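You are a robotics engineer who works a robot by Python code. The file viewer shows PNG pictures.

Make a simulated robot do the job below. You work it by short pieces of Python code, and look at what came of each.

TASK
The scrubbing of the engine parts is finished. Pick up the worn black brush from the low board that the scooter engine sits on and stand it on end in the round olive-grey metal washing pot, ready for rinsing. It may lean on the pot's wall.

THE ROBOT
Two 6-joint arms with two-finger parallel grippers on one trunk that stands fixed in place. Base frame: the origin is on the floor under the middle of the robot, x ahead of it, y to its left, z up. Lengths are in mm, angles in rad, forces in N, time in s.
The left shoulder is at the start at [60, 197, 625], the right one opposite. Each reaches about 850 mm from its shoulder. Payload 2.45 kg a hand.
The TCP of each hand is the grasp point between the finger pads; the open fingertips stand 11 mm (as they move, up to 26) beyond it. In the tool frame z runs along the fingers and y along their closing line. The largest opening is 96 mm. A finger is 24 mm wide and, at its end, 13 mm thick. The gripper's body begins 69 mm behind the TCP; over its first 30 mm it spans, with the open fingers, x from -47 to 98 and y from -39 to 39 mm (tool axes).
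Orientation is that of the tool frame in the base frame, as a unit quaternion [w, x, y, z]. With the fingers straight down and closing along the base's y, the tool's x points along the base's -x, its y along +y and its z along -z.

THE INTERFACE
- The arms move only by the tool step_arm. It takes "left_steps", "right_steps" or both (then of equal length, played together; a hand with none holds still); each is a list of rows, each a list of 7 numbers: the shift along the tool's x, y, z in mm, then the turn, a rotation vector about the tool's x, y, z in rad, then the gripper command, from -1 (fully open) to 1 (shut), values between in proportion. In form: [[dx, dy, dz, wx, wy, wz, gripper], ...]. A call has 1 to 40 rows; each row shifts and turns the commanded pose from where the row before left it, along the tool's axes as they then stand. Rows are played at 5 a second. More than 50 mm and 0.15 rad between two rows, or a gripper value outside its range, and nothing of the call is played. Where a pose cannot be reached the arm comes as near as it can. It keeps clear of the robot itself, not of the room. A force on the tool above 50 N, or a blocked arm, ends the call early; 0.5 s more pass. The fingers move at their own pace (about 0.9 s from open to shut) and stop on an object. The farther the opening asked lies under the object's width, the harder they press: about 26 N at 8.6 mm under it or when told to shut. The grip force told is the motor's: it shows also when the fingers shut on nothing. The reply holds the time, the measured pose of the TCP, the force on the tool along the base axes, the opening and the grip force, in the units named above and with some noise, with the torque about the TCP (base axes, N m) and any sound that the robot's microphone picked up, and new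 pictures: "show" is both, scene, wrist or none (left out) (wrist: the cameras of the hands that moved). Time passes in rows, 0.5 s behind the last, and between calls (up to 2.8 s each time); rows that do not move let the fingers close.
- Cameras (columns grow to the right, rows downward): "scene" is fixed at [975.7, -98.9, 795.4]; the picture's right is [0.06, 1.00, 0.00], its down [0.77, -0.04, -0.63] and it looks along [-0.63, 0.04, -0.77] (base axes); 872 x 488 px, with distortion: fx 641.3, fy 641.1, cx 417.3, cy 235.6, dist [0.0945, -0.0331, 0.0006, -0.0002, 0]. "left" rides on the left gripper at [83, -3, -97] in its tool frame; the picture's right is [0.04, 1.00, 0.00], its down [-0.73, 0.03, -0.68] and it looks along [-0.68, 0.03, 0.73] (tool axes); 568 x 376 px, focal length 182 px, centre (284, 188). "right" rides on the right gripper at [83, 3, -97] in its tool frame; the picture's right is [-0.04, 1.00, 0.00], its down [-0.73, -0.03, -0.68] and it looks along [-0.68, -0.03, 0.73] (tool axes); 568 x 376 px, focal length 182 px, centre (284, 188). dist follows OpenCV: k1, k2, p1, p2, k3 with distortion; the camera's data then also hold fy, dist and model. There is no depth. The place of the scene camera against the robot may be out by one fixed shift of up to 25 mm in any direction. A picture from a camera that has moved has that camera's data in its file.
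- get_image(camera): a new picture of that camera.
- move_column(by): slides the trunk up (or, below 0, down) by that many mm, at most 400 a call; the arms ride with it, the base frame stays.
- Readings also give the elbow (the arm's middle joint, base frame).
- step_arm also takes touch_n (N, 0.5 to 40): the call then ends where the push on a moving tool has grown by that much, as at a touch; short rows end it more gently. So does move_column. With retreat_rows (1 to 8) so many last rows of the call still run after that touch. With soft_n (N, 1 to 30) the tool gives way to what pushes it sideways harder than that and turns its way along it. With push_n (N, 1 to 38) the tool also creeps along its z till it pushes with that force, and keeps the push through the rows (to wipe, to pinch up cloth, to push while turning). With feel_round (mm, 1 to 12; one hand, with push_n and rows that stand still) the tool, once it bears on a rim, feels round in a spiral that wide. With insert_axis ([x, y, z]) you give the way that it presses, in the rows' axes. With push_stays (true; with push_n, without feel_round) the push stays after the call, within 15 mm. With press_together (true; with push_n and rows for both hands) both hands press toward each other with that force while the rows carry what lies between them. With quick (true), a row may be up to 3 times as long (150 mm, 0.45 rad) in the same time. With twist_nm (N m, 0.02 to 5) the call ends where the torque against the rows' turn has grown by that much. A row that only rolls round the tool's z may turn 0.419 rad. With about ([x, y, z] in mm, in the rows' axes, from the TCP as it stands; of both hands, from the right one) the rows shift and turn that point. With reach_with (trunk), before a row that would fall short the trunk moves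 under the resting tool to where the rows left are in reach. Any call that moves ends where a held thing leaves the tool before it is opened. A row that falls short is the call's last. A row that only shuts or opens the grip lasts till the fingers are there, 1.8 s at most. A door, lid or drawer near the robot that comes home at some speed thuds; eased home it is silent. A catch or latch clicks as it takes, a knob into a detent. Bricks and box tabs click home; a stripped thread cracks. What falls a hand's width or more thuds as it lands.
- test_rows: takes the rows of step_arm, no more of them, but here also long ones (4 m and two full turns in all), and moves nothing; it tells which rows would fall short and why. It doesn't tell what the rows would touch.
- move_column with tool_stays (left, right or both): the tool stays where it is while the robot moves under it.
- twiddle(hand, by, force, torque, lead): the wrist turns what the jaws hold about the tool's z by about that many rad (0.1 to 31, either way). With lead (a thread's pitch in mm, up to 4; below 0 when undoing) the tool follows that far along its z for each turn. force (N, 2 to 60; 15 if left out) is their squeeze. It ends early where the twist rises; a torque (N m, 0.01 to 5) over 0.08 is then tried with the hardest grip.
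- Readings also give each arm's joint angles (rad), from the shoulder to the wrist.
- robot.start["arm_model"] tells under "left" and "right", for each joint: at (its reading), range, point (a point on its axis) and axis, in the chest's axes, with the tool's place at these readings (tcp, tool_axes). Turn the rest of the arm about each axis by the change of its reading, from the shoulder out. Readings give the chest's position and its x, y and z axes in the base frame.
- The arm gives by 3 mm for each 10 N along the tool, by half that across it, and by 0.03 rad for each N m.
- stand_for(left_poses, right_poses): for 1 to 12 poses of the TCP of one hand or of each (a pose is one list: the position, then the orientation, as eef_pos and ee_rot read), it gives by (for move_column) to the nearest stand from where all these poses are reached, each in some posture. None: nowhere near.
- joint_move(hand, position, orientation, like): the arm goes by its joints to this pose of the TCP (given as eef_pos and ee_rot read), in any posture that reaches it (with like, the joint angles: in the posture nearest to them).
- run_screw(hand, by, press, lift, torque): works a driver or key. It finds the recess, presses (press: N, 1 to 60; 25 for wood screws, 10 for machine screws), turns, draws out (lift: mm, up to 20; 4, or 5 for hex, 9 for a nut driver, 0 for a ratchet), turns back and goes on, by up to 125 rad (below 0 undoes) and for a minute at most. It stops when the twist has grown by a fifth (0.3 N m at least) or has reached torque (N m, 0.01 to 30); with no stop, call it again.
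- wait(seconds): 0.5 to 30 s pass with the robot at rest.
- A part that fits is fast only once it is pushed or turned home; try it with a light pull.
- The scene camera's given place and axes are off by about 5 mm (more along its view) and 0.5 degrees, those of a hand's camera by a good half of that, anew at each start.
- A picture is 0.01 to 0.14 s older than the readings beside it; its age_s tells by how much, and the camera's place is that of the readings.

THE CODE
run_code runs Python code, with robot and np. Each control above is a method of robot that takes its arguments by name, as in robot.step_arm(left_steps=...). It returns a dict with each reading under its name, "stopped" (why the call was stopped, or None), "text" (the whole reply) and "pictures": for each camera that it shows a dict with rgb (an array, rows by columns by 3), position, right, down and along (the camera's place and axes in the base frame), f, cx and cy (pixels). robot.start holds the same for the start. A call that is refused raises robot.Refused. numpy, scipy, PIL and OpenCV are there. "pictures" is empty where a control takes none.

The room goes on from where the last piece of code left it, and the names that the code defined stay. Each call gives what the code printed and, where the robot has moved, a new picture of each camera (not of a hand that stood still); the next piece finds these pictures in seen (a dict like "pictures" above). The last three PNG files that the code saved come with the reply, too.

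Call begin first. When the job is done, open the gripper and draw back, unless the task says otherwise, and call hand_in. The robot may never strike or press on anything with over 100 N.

Request:
begin()

```text
The code runs in /workdir/runs/start0.
clock: 0.0
left_eef_pos: [533.9, 122.4, 318.1]
left_ee_rot: [-0.001, 0.0, 1.0, -0.001]
left_contact_force: [-0.3, 0.7, 0.1]
left_wrist_torque: [-0.05, 0.01, 0.0]
left_opening: 95.9
left_grasp_force: 0.1
left_joint angles: [-0.087, 1.066, 0.0, 1.585, -0.627, 0.62, 0.627]
left_elbow: [368.3, 217.2, 759.0]
right_eef_pos: [565.3, -254.8, 356.8]
right_ee_rot: [0.0, 0.0, 1.0, 0.0]
right_contact_force: [-0.2, 0.0, -0.7]
right_wrist_torque: [-0.01, 0.0, -0.01]
right_opening: 95.9
right_grasp_force: 0.0
right_joint angles: [0.134, 0.944, 0.0, 1.464, -0.52, 0.754, 0.253]
right_elbow: [351.2, -293.1, 769.3]
trunk travel left (down, up): [-100.0, 490.0]
chest position: [-0.4, 1.2, 622.0]
chest axes: [[1.0, 0.0002, -0.0008], [-0.0002, 1.0, 0.0], [0.0008, 0.0, 1.0]]
at 0 s; pictures: scene, right, left
```

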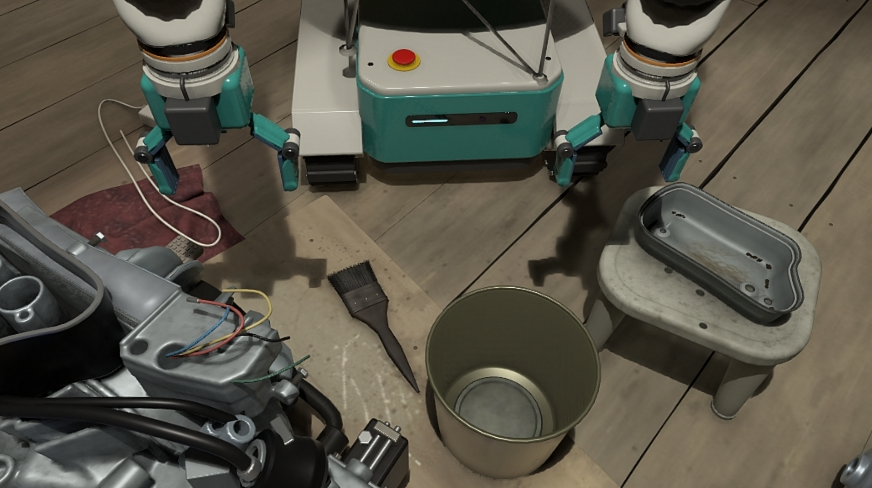

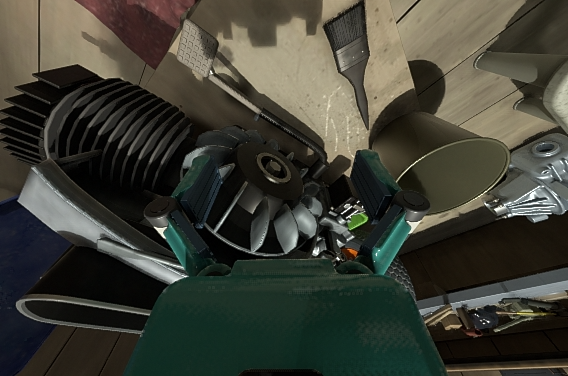

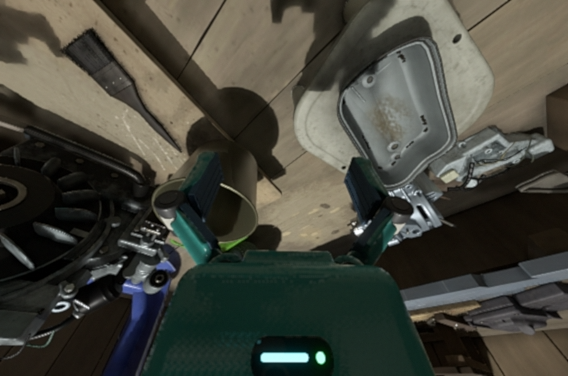

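```python
import cv2
from PIL import Image
s=robot.start
print(s.keys())
for k,p in s['pictures'].items():
    print(k,{a:(b if a!='rgb' else b.shape) for a,b in p.items()})
print(s['arm_model'])
def save(p,name,box=None,scale=2):
    im=Image.fromarray(p['rgb'])
    if box: im=im.crop(box)
    im=im.resize((int(im.width*scale),int(im.height*scale)),Image.BICUBIC)
    im.save(name)
P0=s['pictures']
save(P0['scene'],'a.png',(290,220,630,488),4)
save(P0['right'],'b.png',(280,0,568,230),4)
save(P0['left'],'c.png',(20,0,320,270),4)
```

```text
dict_keys(['stopped', 'text', 'clock', 'left_eef_pos', 'left_ee_rot', 'left_contact_force', 'left_wrist_torque', 'left_opening', 'left_grasp_force', 'left_joint angles', 'left_elbow', 'right_eef_pos', 'right_ee_rot', 'right_contact_force', 'right_wrist_torque', 'right_opening', 'right_grasp_force', 'right_joint angles', 'right_elbow', 'trunk travel left (down, up)', 'chest position', 'chest axes', 'pictures', 'arm_model'])
scene {'position': array([975.7, -98.9, 795.4]), 'right': array([0.0564, 0.9984, 0.    ]), 'down': array([ 0.7724, -0.0436, -0.6336]), 'along': array([-0.6326,  0.0357, -0.7736]), 'f': 641.3, 'cx': 417.3, 'cy': 235.6, 'fy': 641.1, 'dist': array([ 0.0945, -0.0331,  0.0006, -0.0002,  0.    ]), 'model': 'radial', 'age_s': 0.062, 'rgb': (488, 872, 3)}
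right {'position': array([ 483.3, -250.8,  455. ]), 'right': array([3.980e-02, 9.992e-01, 1.000e-04]), 'down': array([ 0.7338, -0.0293,  0.6787]), 'along': array([ 0.6782, -0.0269, -0.7344]), 'f': 182.4, 'cx': 284.0, 'cy': 188.0, 'age_s': 0.038, 'rgb': (376, 568, 3)}
left {'position': array([452.8, 119.3, 416.1]), 'right': array([-4.040e-02,  9.992e-01, -8.000e-04]), 'down': array([0.7337, 0.0302, 0.6789]), 'along': array([ 0.6783,  0.0268, -0.7343]), 'f': 182.4, 'cx': 284.0, 'cy': 188.0, 'age_s': 0.042, 'rgb': (376, 568, 3)}
{'left': {'at': [-0.08779, 1.06622, 0.0, 1.58406, -0.62745, 0.61924, 0.62675], 'range': [[-2.25147, 2.25147], [-1.46608, 2.05949], [0.0, 0.0], [0.03491, 2.56563], [-2.86234, 2.86234], [-2.00713, 2.00713], [-3.00197, 3.00197]], 'point': [[59.6, 143.0, -147.0], [59.5, 197.2, 1.5], [147.0, 206.6, 49.9], [368.4, 216.5, 133.9], [442.5, 188.5, 76.4], [533.8, 122.4, -81.4], [533.8, 122.3, -151.4]], 'axis': [[-0.0008, 0.3429, 0.9394], [0.0879, 0.9358, -0.3415], [0.0, 0.0, 0.0], [0.0879, 0.9358, -0.3415], [-0.4706, 0.3412, 0.8137], [0.5865, 0.8099, -0.0004], [-0.0006, 0.0009, 1.0]], 'slides': [False, False, False, False, False, False, False], 'tcp': [533.9, 122.2, -303.0], 'tool_axes': [[-1.0, 0.0001, -0.0006], [0.0001, 1.0, -0.0009], [0.0006, -0.0009, -1.0]]}, 'right': {'at': [0.13369, 0.94492, 0.0, 1.46468, -0.51958, 0.75363, 0.2529], 'range': [[-2.25147, 2.25147], [-1.46608, 2.05949], [0.0, 0.0], [0.03491, 2.56563], [-2.86234, 2.86234], [-2.00713, 2.00713], [-3.00197, 3.00197]], 'point': [[59.6, -143.0, -147.0], [59.5, -197.2, 1.5], [140.1, -227.5, 53.2], [348.9, -291.1, 145.7], [435.5, -286.9, 100.3], [564.1, -253.7, -41.0], [564.2, -253.7, -111.0]], 'axis': [[0.0008, 0.3429, -0.9394], [0.1329, 0.931, 0.3399], [0.0, 0.0, 0.0], [0.1329, 0.931, 0.3399], [0.6631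, 0.1714, -0.7286], [-0.2503, 0.9682, -0.0001], [0.0008, 0.0001, -1.0]], 'slides': [False, False, False, False, False, False, False], 'tcp': [564.3, -253.7, -262.6], 'tool_axes': [[-1.0, 0.0, -0.0008], [0.0, 1.0, 0.0001], [0.0008, 0.0001, -1.0]]}}
at 0 s; pictures: a.png, b.png, c.png
```

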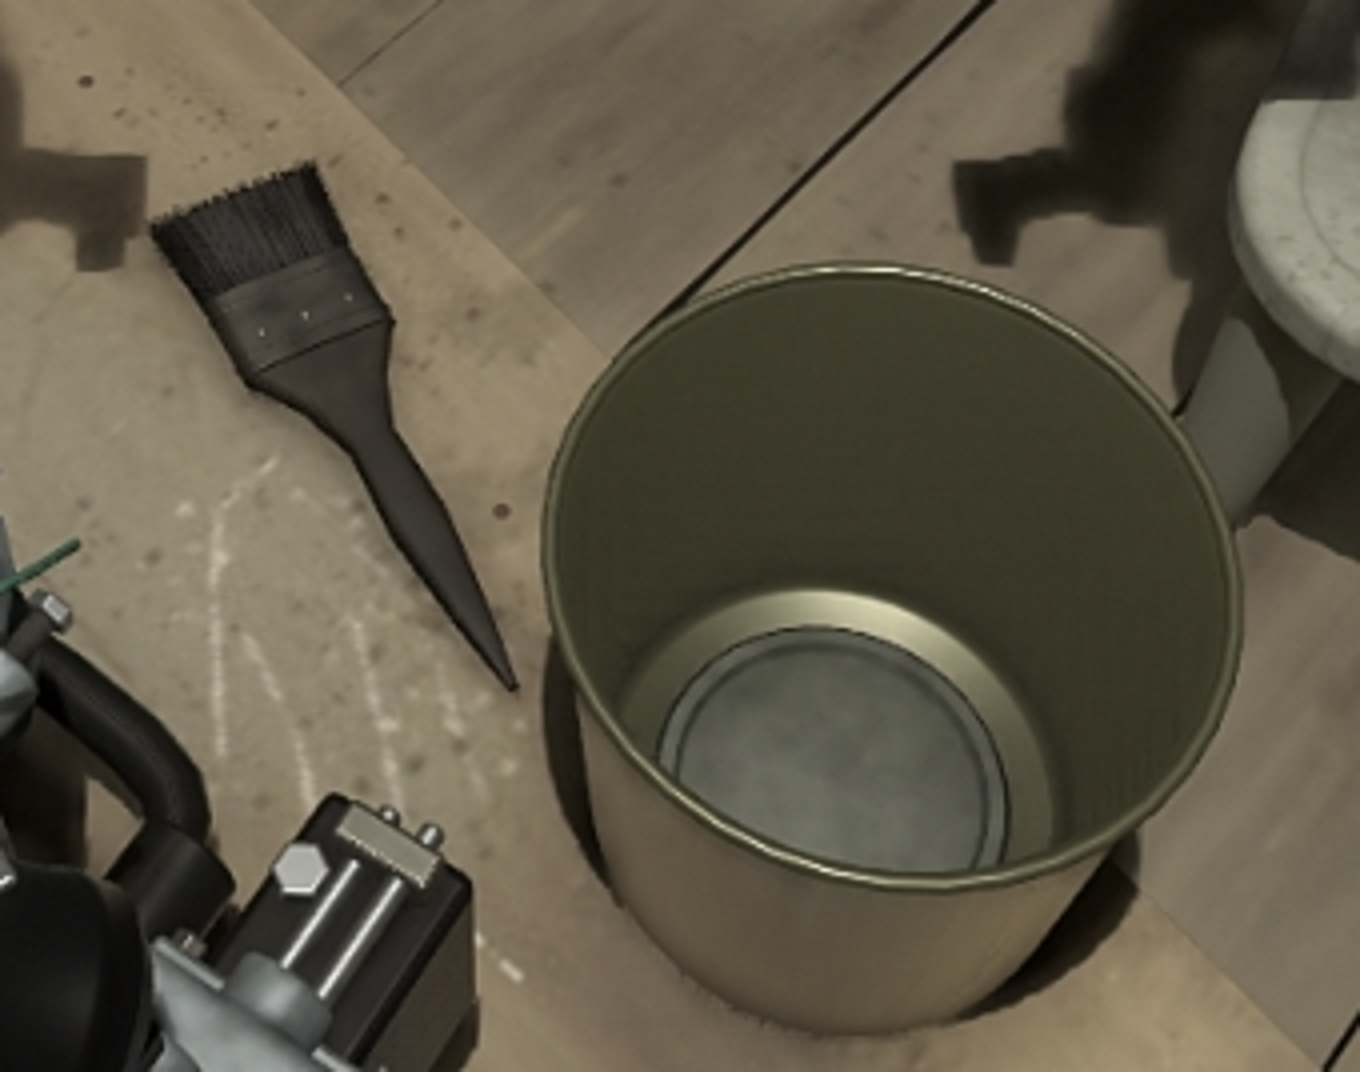

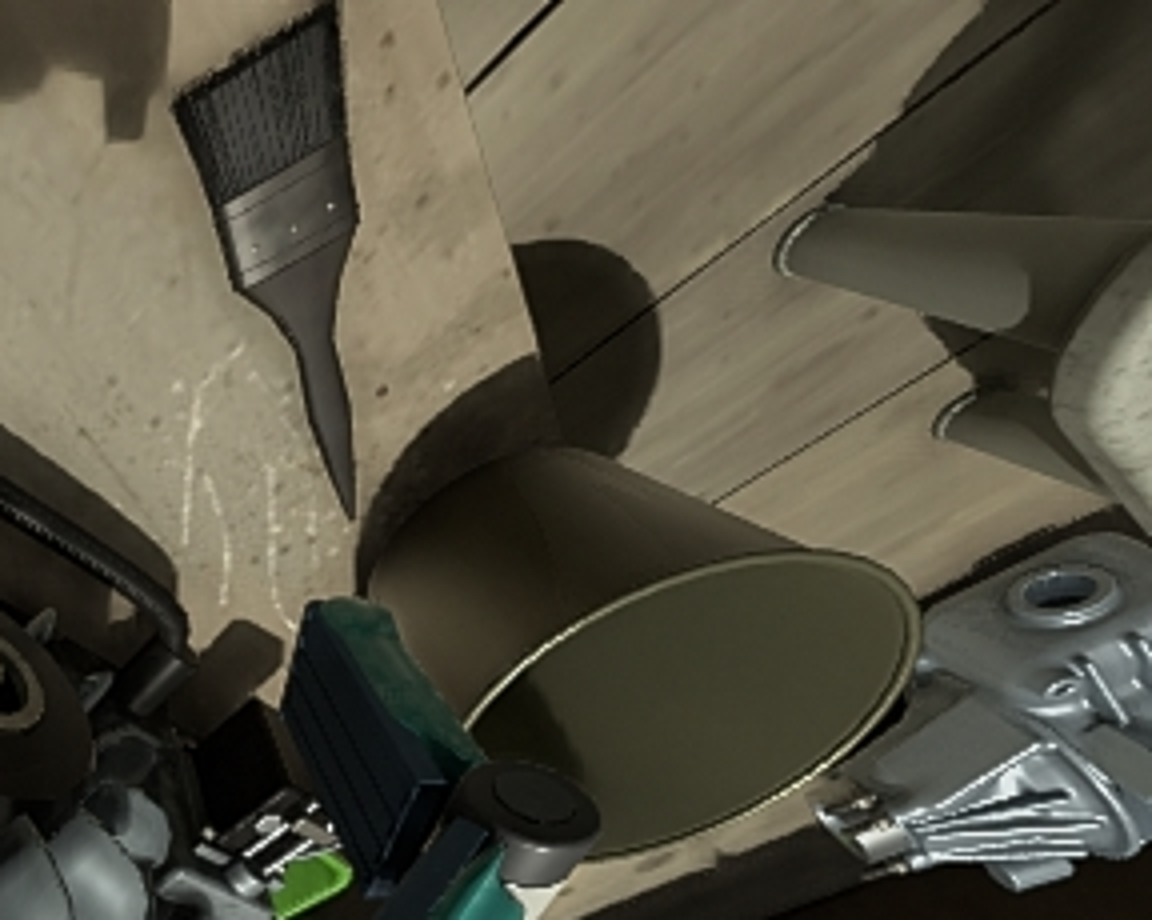

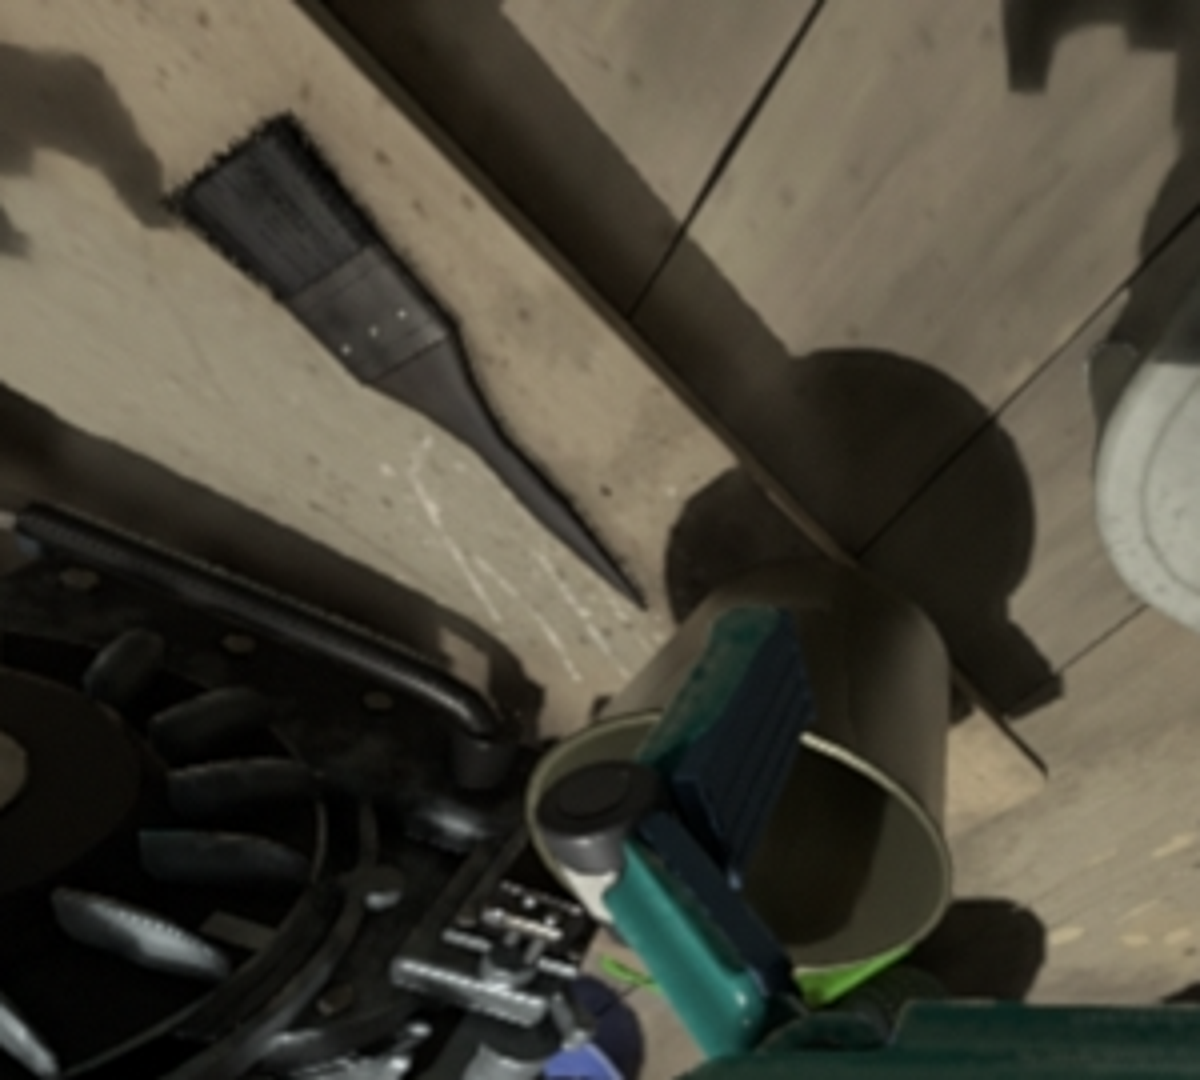

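```python
from scipy.spatial.transform import Rotation as Rot
from scipy.optimize import least_squares
np.set_printoptions(precision=1,suppress=True,linewidth=150)
def ray(p,u,v):
    if 'dist' in p:
        K=np.array([[p['f'],0,p['cx']],[0,p['fy'],p['cy']],[0,0,1]])
        x,y=cv2.undistortPoints(np.array([[[u,v]]],float),K,np.array(p['dist']))[0,0]
    else:
        x,y=(u-p['cx'])/p['f'],(v-p['cy'])/p['f']
    d=x*np.array(p['right'])+y*np.array(p['down'])+np.array(p['along'])
    return np.array(p['position'],float),d/np.linalg.norm(d)
def proj(p,X):
    X=np.atleast_2d(X)-p['position']
    c=np.stack([X@p['right'],X@p['down'],X@p['along']],1)
    if 'dist' in p:
        K=np.array([[p['f'],0,p['cx']],[0,p['fy'],p['cy']],[0,0,1]])
        return cv2.projectPoints(c,np.zeros(3),np.zeros(3),K,np.array(p['dist']))[0][:,0]
    return np.stack([p['cx']+p['f']*c[:,0]/c[:,2],p['cy']+p['f']*c[:,1]/c[:,2]],1)
def tri(rs):
    A=np.zeros((3,3));b=np.zeros(3)
    for o,d in rs:
        M=np.eye(3)-np.outer(d,d);A+=M;b+=M@o
    X=np.linalg.solve(A,b)
    return X,np.array([np.linalg.norm(np.cross(X-o,d)) for o,d in rs])
def onz(r,z):
    o,d=r; return o+d*(z-o[2])/d[2]
S=lambda u,v:ray(P0['scene'],290+u/4-.5,220+v/4-.5)
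R_=lambda u,v:ray(P0['right'],280+u/4-.5,v/4-.5)
L_=lambda u,v:ray(P0['left'],20+u/4-.5,v/4-.5)
pts={'tip':((515,690),(352,518),(646,607)),'rivm':((305,316),(293,229),(374,331)),'riv1':((262,332),(255,249),(346,349)),'riv3':((348,297),(330,206),(402,314)),
'br1':((152,226),(174,103),(170,203)),'br2':((314,163),(334,0),(290,115)),'spot':((501,511),(382,391),(605,491)),'wspot':((184,509),(177,386),(386,470)),
'f1':((250,380),(238,290),(367,382)),'f2':((392,320),(358,220),(452,335))}
for k,(a,b,c) in pts.items():
    print(k,'RL',*tri([R_(*b),L_(*c)]),' all',*tri([S(*a),R_(*b),L_(*c)]))
rimS=[(547,540),(580,415),(690,305),(850,267),(1000,295),(1130,365),(1215,490),(1238,600),(1200,750),(1100,845),(940,885),(790,857),(660,780),(575,660)]
rimR=[(470,722),(540,652),(650,592),(800,553),(880,567),(915,630),(880,715),(790,790),(680,840),(600,857)]
rimL=[(532,810),(560,750),(650,716),(810,740),(900,790),(947,880),(915,945),(820,970),(560,880)]
def fitrim(rs):
    def f(x):
        return [np.linalg.norm(onz(r,x[2])[:2]-x[:2])-x[3] for r in rs]
    o=least_squares(f,[600,0,200,90]);return o.x,o.fun
print(fitrim([R_(*a) for a in rimR]+[L_(*a) for a in rimL]))
print(fitrim([R_(*a) for a in rimR]+[L_(*a) for a in rimL]+[S(*a) for a in rimS]))
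```

```text
tip RL [658.5 -83.1  91.8] [0.4 0.4]  all [650.2 -81.3 103.1] [6.5 7.4 5.1]
rivm RL [ 533.2 -142.3   98.1] [1.6 1.6]  all [ 527.3 -139.5  111.7] [9.1 7.4 8.2]
riv1 RL [ 539.5 -156.4   98.8] [2. 2.]  all [ 533.3 -153.1  112.8] [9.2 7.5 8.6]
riv3 RL [ 526.7 -129.    97.1] [2. 2.]  all [ 520.9 -126.2  111.1] [9.5 7.8 8.4]
br1 RL [ 494.7 -193.3   94.9] [2.8 2.8]  all [ 489.6 -188.9  110.2] [10.2  7.3 10. ]
br2 RL [ 469.7 -139.5   89.5] [2.4 2.4]  all [ 465.  -136.5  105.4] [11.5  8.2 10. ]
spot RL [598.9 -83.7  87.3] [1.3 1.3]  all [591.6 -81.9  99.9] [7.6 7.7 6.3]
wspot RL [ 593.4 -180.    85.9] [1.5 1.5]  all [ 585.8 -176.5   99.8] [7.9 6.7 8.2]
f1 RL [ 553.8 -159.8   93.7] [1.2 1.2]  all [ 547.2 -156.7  107.8] [8.9 7.3 8.2]
f2 RL [ 533.  -115.5   94.5] [2.9 2.9]  all [ 527.3 -112.9  107.7] [8.9 7.7 8.3]
(array([690.9,   4.3, 230.9,  80.3]), array([ 1.5,  0.9, -0.5,  1.1,  1. , -0.7,  0.9,  1.1,  0.1, -1.2, -1.3, -1.1, -0.7, -1. ,  0. , -1.2,  1.6, -1.4,  0.9]))
(array([680.3,   6.4, 236.9,  79.3]), array([  8.7,   5. ,  -0.7,  -4.6,  -7.9, -11.8,  -9.5,  -5.5,  -1.2,   1.6,  -5.5,  -5.9,  -5.3,  -4.2,  -1.8,  -0.8,   3.1,   0.1,  -2. ,   0.7,
         3.3,   6.9,   8.2,   8.6,  10.8,   7.9,   5.7,   3.5,   1.4,  -1.3,  -2.9,  -2.5,  -1.9]))
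at 0 s; pictures: none, as the robot has not moved
```

```python
Xs={k:tri([R_(*b),L_(*c)])[0] for k,(a,b,c) in pts.items()}
def f(x):
    out=[]
    for k,(a,b,c) in pts.items():
        o,d=S(*a); out+=list(np.cross(Xs[k]-o-x[:3],d))
    for r in [R_(*a) for a in rimR]+[L_(*a) for a in rimL]+[(S(*a)[0]+x[:3],S(*a)[1]) for a in rimS]:
        out.append(np.linalg.norm(onz(r,x[5])[:2]-x[3:5])-x[6])
    return out
o=least_squares(f,[0,0,0,690,4,230,80]);print(o.x,np.abs(o.fun).max())
sh=o.x[:3]
S2=lambda u,v:(S(u,v)[0]+sh,S(u,v)[1])
for k,(a,b,c) in pts.items():
    print(k,*tri([S2(*a),R_(*b),L_(*c)]))
# pot base
for a in [(620,900),(700,985),(860,1035),(960,1015),(1050,940)]: print('base',onz(S2(*a),87))
for a in [(660,760),(700,680),(820,627),(940,680),(1008,800)]: print('inner',onz(S2(*a),90))
for a in [(620,720),(690,630),(820,590),(960,640),(1052,800)]: print('inner2',onz(S2(*a),97))
save(P0['scene'],'a.png',None,2)
save(P0['right'],'b.png',None,3)
save(P0['left'],'c.png',None,3)
```

```text
[ 12.   -3.9 -20.2 693.3   4.1 229.5  81.1] 3.0932148196702087
tip [658.9 -83.2  91.2] [0.3 0.5 0.4]
rivm [ 533.1 -142.3   98.3] [0.2 1.6 1.7]
riv1 [ 539.2 -156.    99.4] [0.5 1.9 2.1]
riv3 [ 526.5 -128.8   97.7] [0.4 1.9 2.1]
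br1 [ 494.3 -192.5   96.2] [1.  2.8 3.1]
br2 [ 469.1 -139.3   91.4] [1.4 2.  3.1]
spot [599.  -83.8  87. ] [0.2 1.4 1.3]
wspot [ 593.1 -179.8   86.6] [0.4 1.4 1.7]
f1 [ 553.5 -159.6   94.4] [0.4 1.1 1.4]
f2 [ 533.1 -115.3   94.3] [0.4 3.  2.8]
base [719.5 -58.1  87. ]
base [743.2 -38.8  87. ]
base [758.1   1.7  87. ]
base [754.3  28.6  87. ]
base [735.9  56.1  87. ]
inner [681.9 -43.7  90. ]
inner [658.5 -29.9  90. ]
inner [643.9   6.7  90. ]
inner [662.   38.7  90. ]
inner [698.2  51.5  90. ]
inner2 [672.7 -54.4  97. ]
inner2 [646.4 -31.9  97. ]
inner2 [635.8   7.2  97. ]
inner2 [653.4  45.   97. ]
inner2 [701.8  61.9  97. ]
at 0 s; pictures: a.png, b.png, c.png
```

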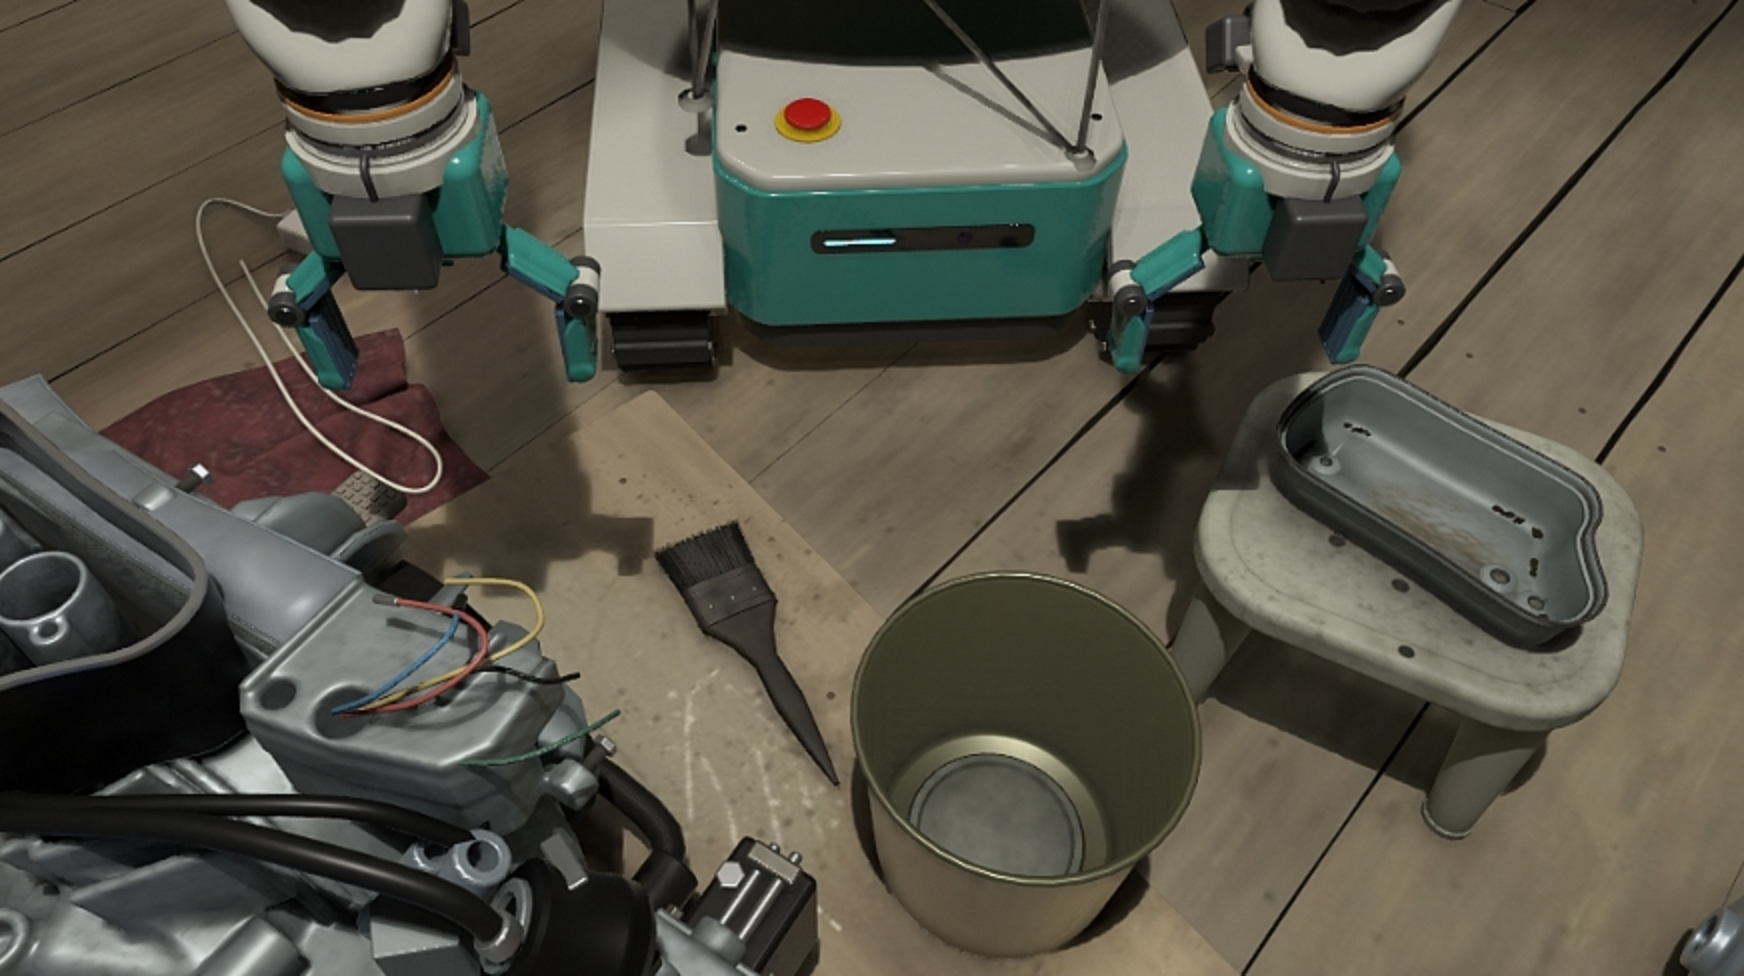

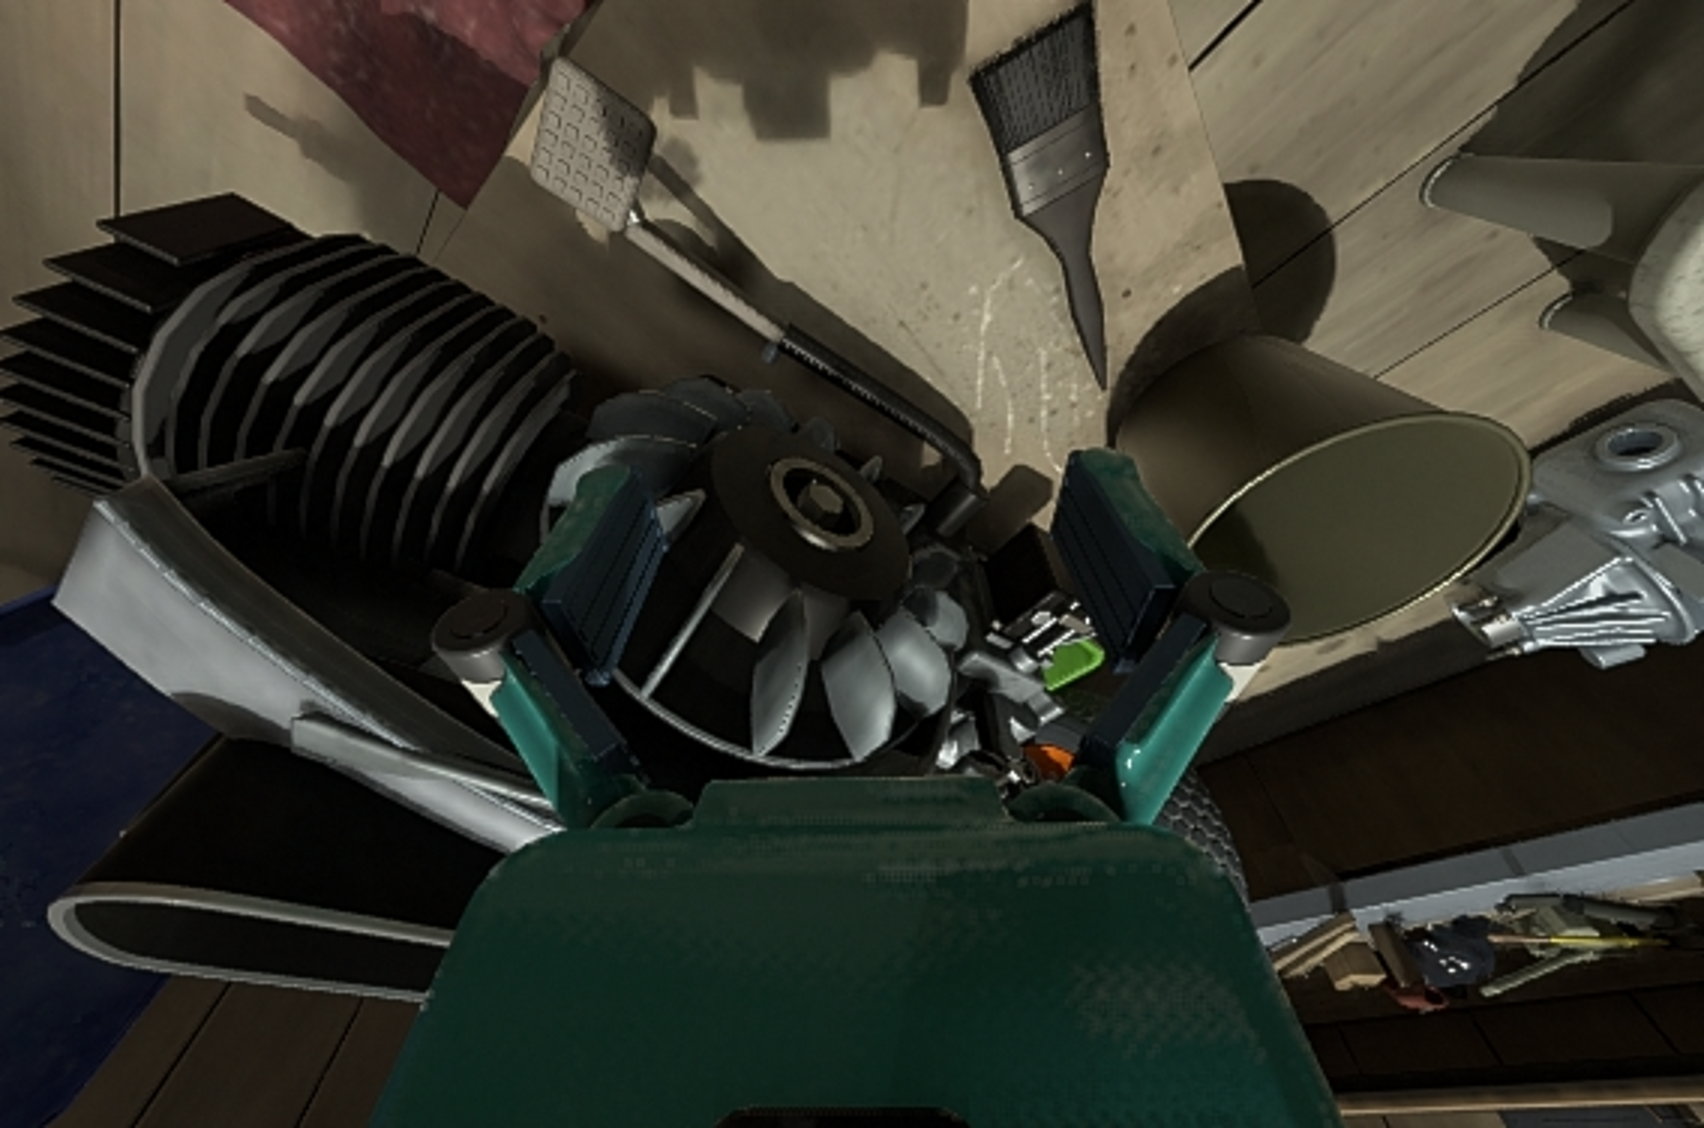

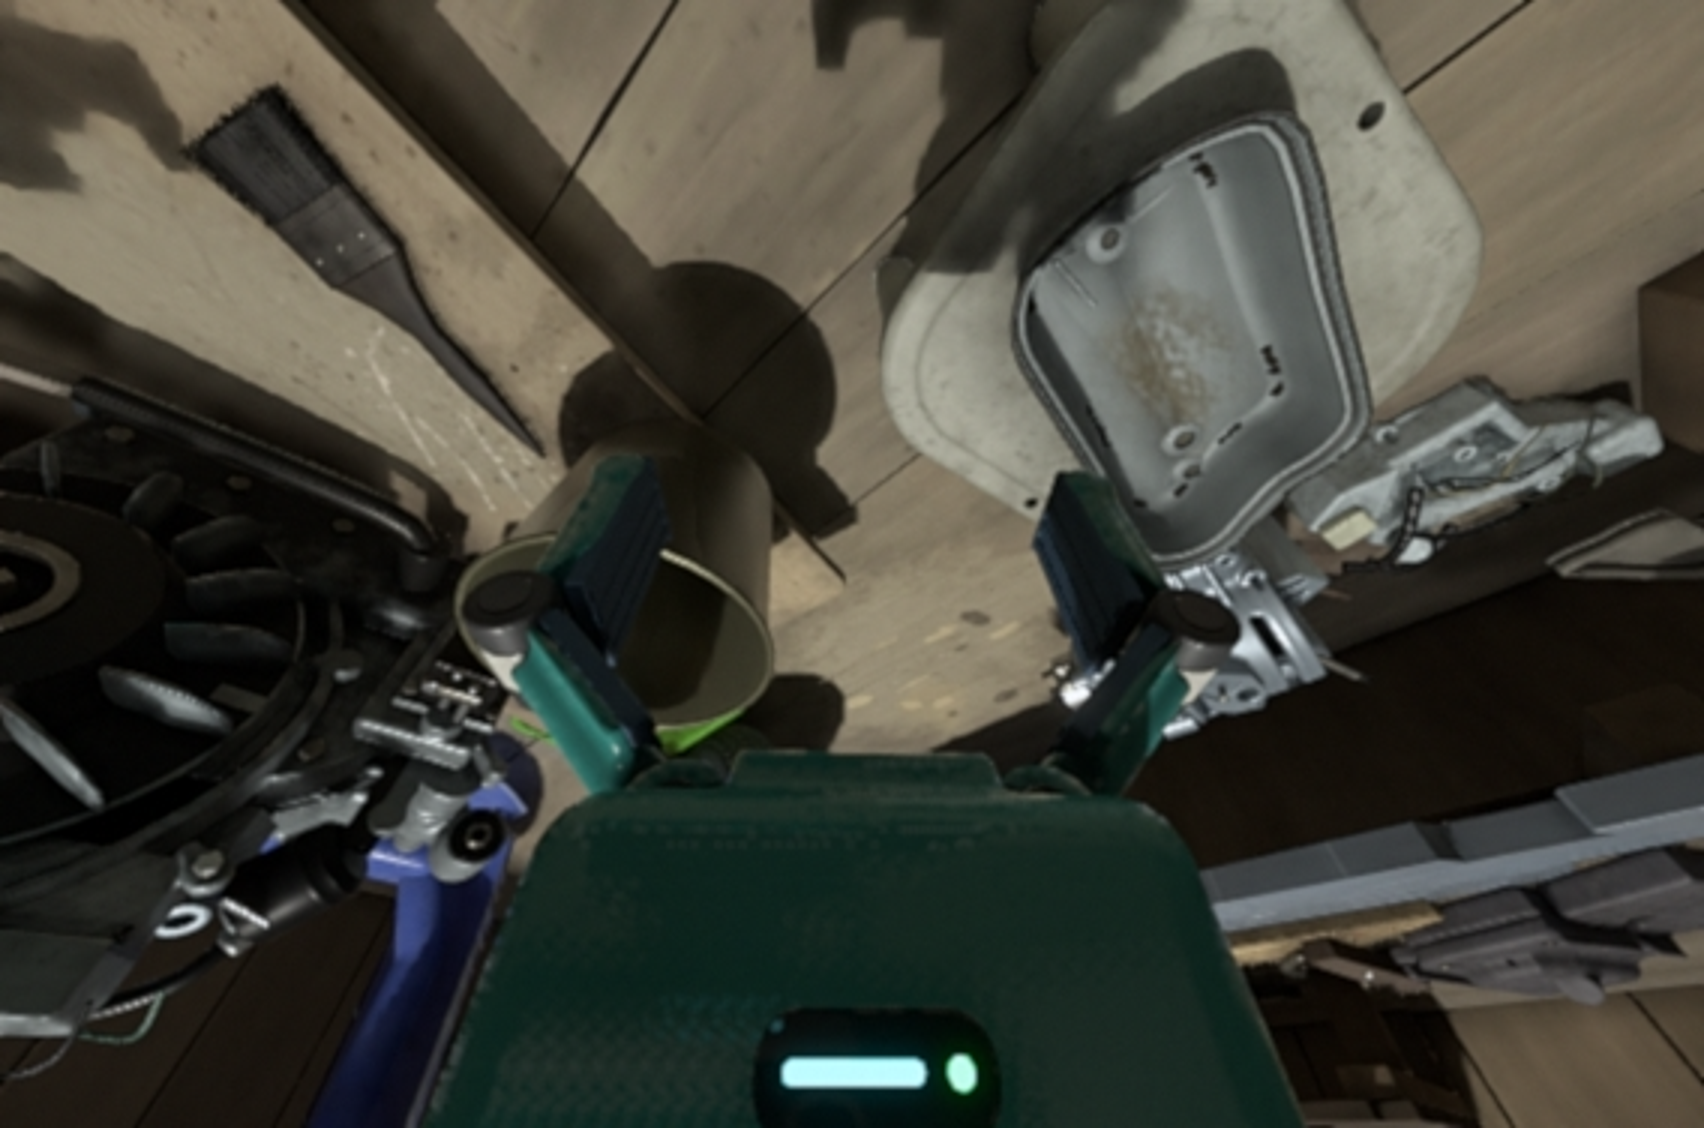

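```python
print('fan',tri([ray(P0['right'],820/3,497/3),ray(P0['left'],5/3,577/3)]))
print('lever',tri([ray(P0['right'],785/3,335/3),ray(P0['left'],82/3,388/3)]))
def q2R(q): return Rot.from_quat([q[1],q[2],q[3],q[0]]).as_matrix()
def R2q(R):
    q=Rot.from_matrix(R).as_quat(); return [float(q[3]),float(q[0]),float(q[1]),float(q[2])]
def unit(v): v=np.array(v,float); return v/np.linalg.norm(v)
def frame(z,x):
    z=unit(z);x=np.array(x,float);x=unit(x-z*(x@z));return np.stack([x,np.cross(z,x),z],1)
st=dict(robot.start)
grip={'left':-1.,'right':-1.}
def pose(h): return np.array(st[h+'_eef_pos'],float),q2R(st[h+'_ee_rot'])
def mkrows(p0,R0,p1,R1,g,mm=25,rad=0.1,n=None):
    p1=np.array(p1,float)
    rv=Rot.from_matrix(R0.T@R1).as_rotvec()
    if n is None: n=int(max(1,np.ceil(np.linalg.norm(p1-p0)/mm),np.ceil(np.linalg.norm(rv)/rad)))
    rows=[]
    for i in range(n):
        Ri=R0@Rot.from_rotvec(rv*i/n).as_matrix()
        rows.append([float(a) for a in list(Ri.T@(p1-p0)/n)+list(rv/n)+[g]])
    return rows
def rep(r,h=None):
    for hh in ([h] if h else ['left','right']):
        p,R=pose(hh)
        print(hh,'p',p,'z',np.round(R[:,2],3).tolist(),'x',np.round(R[:,0],3).tolist(),'F',r[hh+'_contact_force'],'T',r[hh+'_wrist_torque'],'open',r[hh+'_opening'],'gf',r[hh+'_grasp_force'],'q',r[hh+'_joint angles'])
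    print('stopped',r['stopped'],'chest',r.get('chest position'),[l for l in r['text'].split('\n') if 'sound' in l.lower() or 'short' in l.lower()])
def move(h,p1,R1=None,g=None,mm=25,rad=0.1,hold=0,**kw):
    p0,R0=pose(h)
    if R1 is None:R1=R0
    if g is not None: grip[h]=g
    rows=mkrows(p0,R0,p1,R1,grip[h],mm,rad)+[[0,0,0,0,0,0,grip[h]]]*hold
    r=robot.step_arm(**{h+'_steps':rows},**kw); st.update(r); rep(r,h); return r
def test(h,way,mm=40,rad=0.14):
    p0,R0=pose(h);rows=[]
    for p1,R1 in way:
        rows+=mkrows(p0,R0,p1,R1,grip[h],n=None,mm=100,rad=0.4);p0,R0=np.array(p1,float),R1
    r=robot.test_rows(**{h+'_steps':rows});print(len(rows),r['text']);return r
# own model
AM=robot.start['arm_model']
def fk(h,q,chest=None):
    m=AM[h];T=np.eye(4)
    for i in range(7):
        a=np.array(m['axis'][i]);
        if np.linalg.norm(a)<.5: continue
        Rr=Rot.from_rotvec(unit(a)*(q[i]-m['at'][i])).as_matrix();pt=np.array(m['point'][i])
        Ti=np.eye(4);Ti[:3,:3]=Rr;Ti[:3,3]=pt-Rr@pt;T=T@Ti
    c=np.array(st['chest position'] if chest is None else chest)
    return T[:3,:3]@np.array(m['tcp'])+T[:3,3]+c, T[:3,:3]@np.array(m['tool_axes']).T
def ik(h,p,R,q0=None,chest=None):
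    m=AM[h];idx=[0,1,3,4,5,6]
    q0=np.array(st[h+'_joint angles'] if q0 is None else q0,float)
    def f(x):
        q=np.zeros(7);q[idx]=x;pp,RR=fk(h,q,chest)
        return np.r_[pp-p,200*Rot.from_matrix(RR.T@R).as_rotvec()]
    rg=np.array(m['range'])[idx]
    o=least_squares(f,np.clip(q0[idx],rg[:,0]+1e-3,rg[:,1]-1e-3),bounds=(rg[:,0],rg[:,1]))
    q=np.zeros(7);q[idx]=o.x;return np.round(q,2).tolist(),round(float(np.linalg.norm(o.fun)),1)
u=unit([659-482,-83+166,0]);print(u)
Rg=frame([0,0,-1],-u)
print(ik('right',np.array([533,-142,110.]),Rg))
test('right',[([520,-148,330],Rg),([533,-142,110],Rg)])
```

```text
fan (array([ 647. , -273.2,  229.9]), array([1.9, 1.9]))
lever (array([ 600.3, -294.1,  132.7]), array([1.1, 1.1]))
[0.9 0.4 0. ]
([0.1, 1.59, 0.0, 1.15, -0.8, 0.49, 0.19], 0.0)
5 every row is in reach
at 0 s; pictures: scene
```

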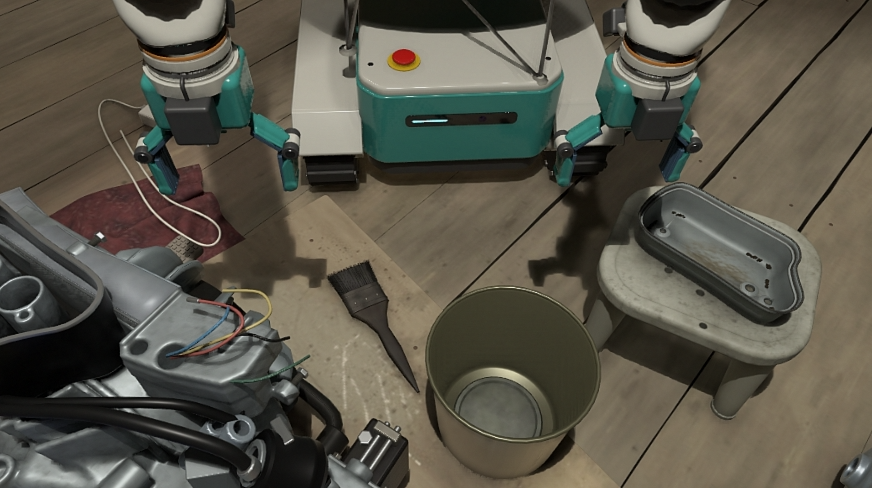

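```python
r=move('right',[525,-146,340],Rg)
r=move('right',[533,-142,210],Rg,hold=2,show='both')
P1=r['pictures']
save(P1['right'],'b.png',(134,0,434,280),4)
```

```text
right p [ 526.  -142.8  340.9] z [-0.002, 0.002, -1.0] x [-0.905, -0.425, 0.002] F [0.0, -1.1, -0.1] T [0.0, 0.01, 0.0] open 95.9 gf 0.0 q [-0.061, 0.979, 0.0, 1.656, -0.621, 0.625, 0.152]
stopped None chest [-0.5, 1.2, 622.0] []
right p [ 532.2 -144.5  212.9] z [-0.002, 0.002, -1.0] x [-0.905, -0.425, 0.002] F [-0.9, -0.5, 0.5] T [0.02, 0.0, 0.02] open 95.9 gf 0.0 q [0.033, 1.3, 0.0, 1.459, -0.784, 0.504, 0.241]
stopped None chest [-0.5, 1.2, 622.1] []
at 4 s; pictures: scene, right, b.png
```

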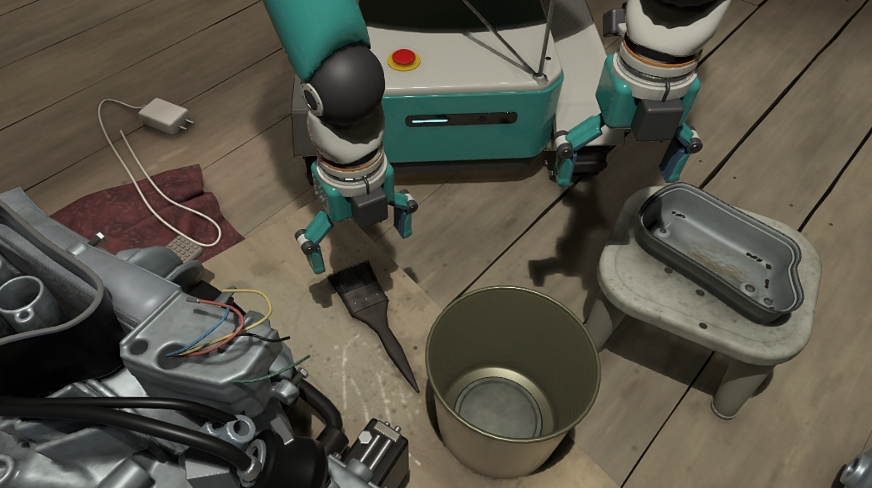

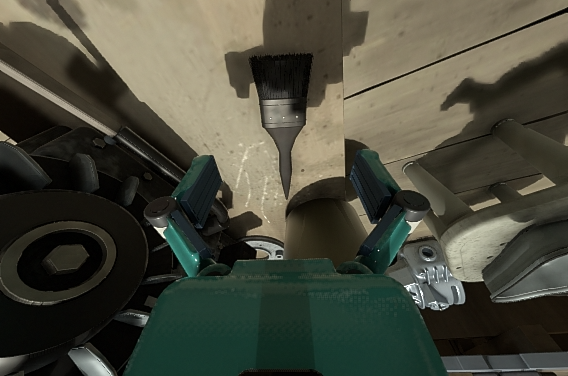

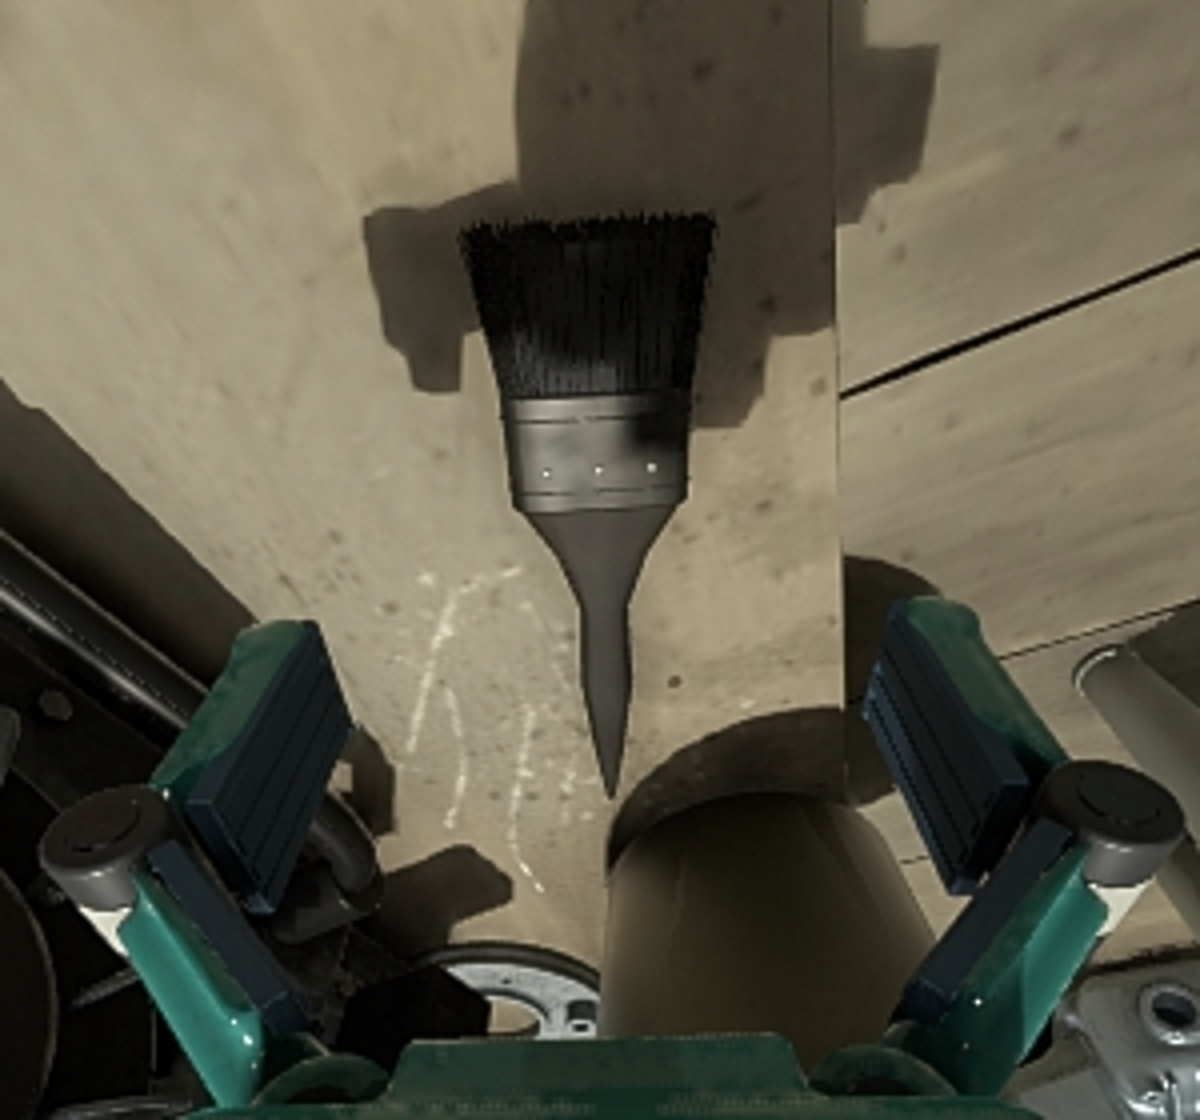

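```python
R1_=lambda a,b:ray(P1['right'],134+a/4-.5,b/4-.5)
new={'tip':(611,797),'rivm':(599,470),'riv1':(547,472),'riv3':(652,467),'spot':(675,682),'wspot':(427,579),'f1':(514,507),'f2':(686,498),'br1':(461,230),'br2':(716,214)}
for k,a in new.items():
    print(k,*tri([R1_(*a),R_(*pts[k][1]),L_(*pts[k][2]),S2(*pts[k][0])]), onz(R1_(*a),97))
for k,a in {'fa':(503,402),'fb':(691,394),'n1':(581,607),'n2':(628,605),'w1':(583,675),'w2':(632,675)}.items(): print(k,onz(R1_(*a),93))
# handover
c=np.sqrt(.5)
H=np.array([450,-50,380.])
uh=np.array([0,c,c]);Rr=frame([0,c,-c],-uh)
print('R',ik('right',H,Rr))
for xx in ([0,-1,1],[0,1,-1],[-1,0,0],[1,0,0]):
    Rl=frame(-uh,xx);print('L',xx,ik('left',H+uh*115,Rl))
pot=np.array([693,4,0.])
for az in (0,-17,-40):
  d=np.array([np.cos(np.radians(az)),np.sin(np.radians(az)),0]);t=np.cross([0,0,1],d)
  th=np.radians(17);ub=-d*np.sin(th)+np.array([0,0,1])*np.cos(th)
  B=pot-d*25+[0,0,90]
  for xx in (t,-t,-d):
    Rl=frame(-ub,xx);print('place',az,xx,ik('left',B+ub*175,Rl),ik('left',B+ub*175+[0,0,170]+d*25,Rl))
```

```text
tip [659.5 -84.   91.4] [2.5 1.5 0.5 0.8] [655.9 -88.2  97. ]
rivm [ 532.8 -143.3   97.4] [2.5 1.5 2.2 1.1] [ 532.2 -145.6   97. ]
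riv1 [ 538.9 -157.1   98.4] [2.5 1.4 2.7 1.5] [ 538.6 -159.3   97. ]
riv3 [ 526.2 -129.7   96.7] [2.1 1.5 2.6 1.2] [ 525.4 -131.9   97. ]
spot [599.2 -84.4  86.4] [1.7 1.6 1.5 0.5] [592.2 -90.6  97. ]
wspot [ 593.1 -180.9   86.1] [2.5 1.3 2.1 1.3] [ 586.2 -183.1   97. ]
f1 [ 553.6 -161.1   93.8] [3.5 1.5 1.9 1.7] [ 552.4 -164.8   97. ]
f2 [ 532.6 -115.9   93.2] [1.9 2.4 3.6 0.9] [ 529.8 -118.5   97. ]
br1 [ 493.8 -194.2   95.3] [4.  2.  3.9 2.5] [ 492.5 -197.8   97. ]
br2 [ 468.2 -140.3   90.1] [2.8 0.9 4.  1.8] [ 466.2 -143.6   97. ]
fa [ 526.6 -176.9   93. ]
fb [ 504.4 -129.8   93. ]
n1 [ 578.8 -132.7   93. ]
n2 [ 571.9 -118.3   93. ]
w1 [ 604.9 -121.4   93. ]
w2 [ 598.  -104.9   93. ]
R ([0.1, 0.88, 0.0, 1.98, -2.18, -0.54, 0.57], 0.0)
L [0, -1, 1] ([-0.02, 0.69, 0.0, 2.02, 0.85, 0.6, 0.84], 0.0)
L [0, 1, -1] ([-0.02, 0.69, 0.0, 2.02, -2.29, -0.59, 0.84], 0.0)
L [-1, 0, 0] ([-0.02, 0.69, 0.0, 2.02, 0.85, 0.59, -0.74], 0.0)
L [1, 0, 0] ([-0.02, 0.69, 0.0, 2.02, -2.29, -0.59, -0.74], 0.0)
place 0 [0. 1. 0.] ([-0.26, 1.41, 0.0, 1.2, -0.95, 0.5, -0.52], 0.0) ([-0.35, 1.12, 0.0, 1.19, -0.64, 0.76, -0.82], 0.0)
place 0 [-0. -1. -0.] ([-0.26, 1.41, 0.0, 1.2, -0.95, 0.5, 2.62], 0.0) ([-0.35, 1.12, 0.0, 1.19, -0.64, 0.76, 2.32], 0.0)
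place 0 [-1. -0. -0.] ([-0.26, 1.41, 0.0, 1.2, -0.95, 0.5, 1.05], 0.0) ([-0.35, 1.12, 0.0, 1.19, -0.64, 0.76, 0.75], 0.0)
place -17 [ 0.3  1.  -0. ] ([-0.18, 1.37, 0.0, 1.25, -0.85, 0.4, -0.97], 0.0) ([-0.29, 1.08, 0.0, 1.23, -0.52, 0.69, -1.24], 0.0)
place -17 [-0.3 -1.   0. ] ([-0.18, 1.37, 0.0, 1.25, -0.85, 0.4, 2.17], 0.0) ([-0.29, 1.08, 0.0, 1.23, -0.52, 0.69, 1.9], 0.0)
place -17 [-1.   0.3 -0. ] ([-0.18, 1.37, 0.0, 1.25, -0.85, 0.4, 0.6], 0.0) ([-0.29, 1.08, 0.0, 1.23, -0.52, 0.69, 0.33], 0.0)
place -40 [ 0.6  0.8 -0. ] ([-0.08, 1.37, 0.0, 1.16, -0.42, 0.43, -1.86], 0.0) ([-0.21, 1.09, 0.0, 1.16, -0.3, 0.73, -1.89], 0.0)
place -40 [-0.6 -0.8  0. ] ([-0.08, 1.37, 0.0, 1.16, -0.42, 0.43, 1.28], 0.0) ([-0.21, 1.09, 0.0, 1.16, -0.3, 0.73, 1.25], 0.0)
place -40 [-0.8  0.6 -0. ] ([-0.08, 1.37, 0.0, 1.16, -0.42, 0.43, -0.29], 0.0) ([-0.21, 1.09, 0.0, 1.16, -0.3, 0.73, -0.32], 0.0)
at 4 s; pictures: none, as the robot has not moved
```

```python
gof=lambda w:1-2*w/96.
r=move('right',[530,-146,135],Rg,g=gof(68),mm=15,hold=3,show='both')
P2=r['pictures']
save(P2['right'],'b.png',(134,30,434,280),4)
save(P2['scene'],'a.png',(270,180,470,400),4)
```

```text
right p [ 531.7 -145.9  134.7] z [0.006, 0.001, -1.0] x [-0.904, -0.427, -0.006] F [-0.6, 0.0, 0.0] T [0.02, -0.02, 0.0] open 68.0 gf 0.1 q [0.091, 1.508, 0.0, 1.265, -0.841, 0.473, 0.243]
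stopped None chest [-0.5, 1.2, 622.0] []
at 6 s; pictures: scene, right, b.png, a.png
```

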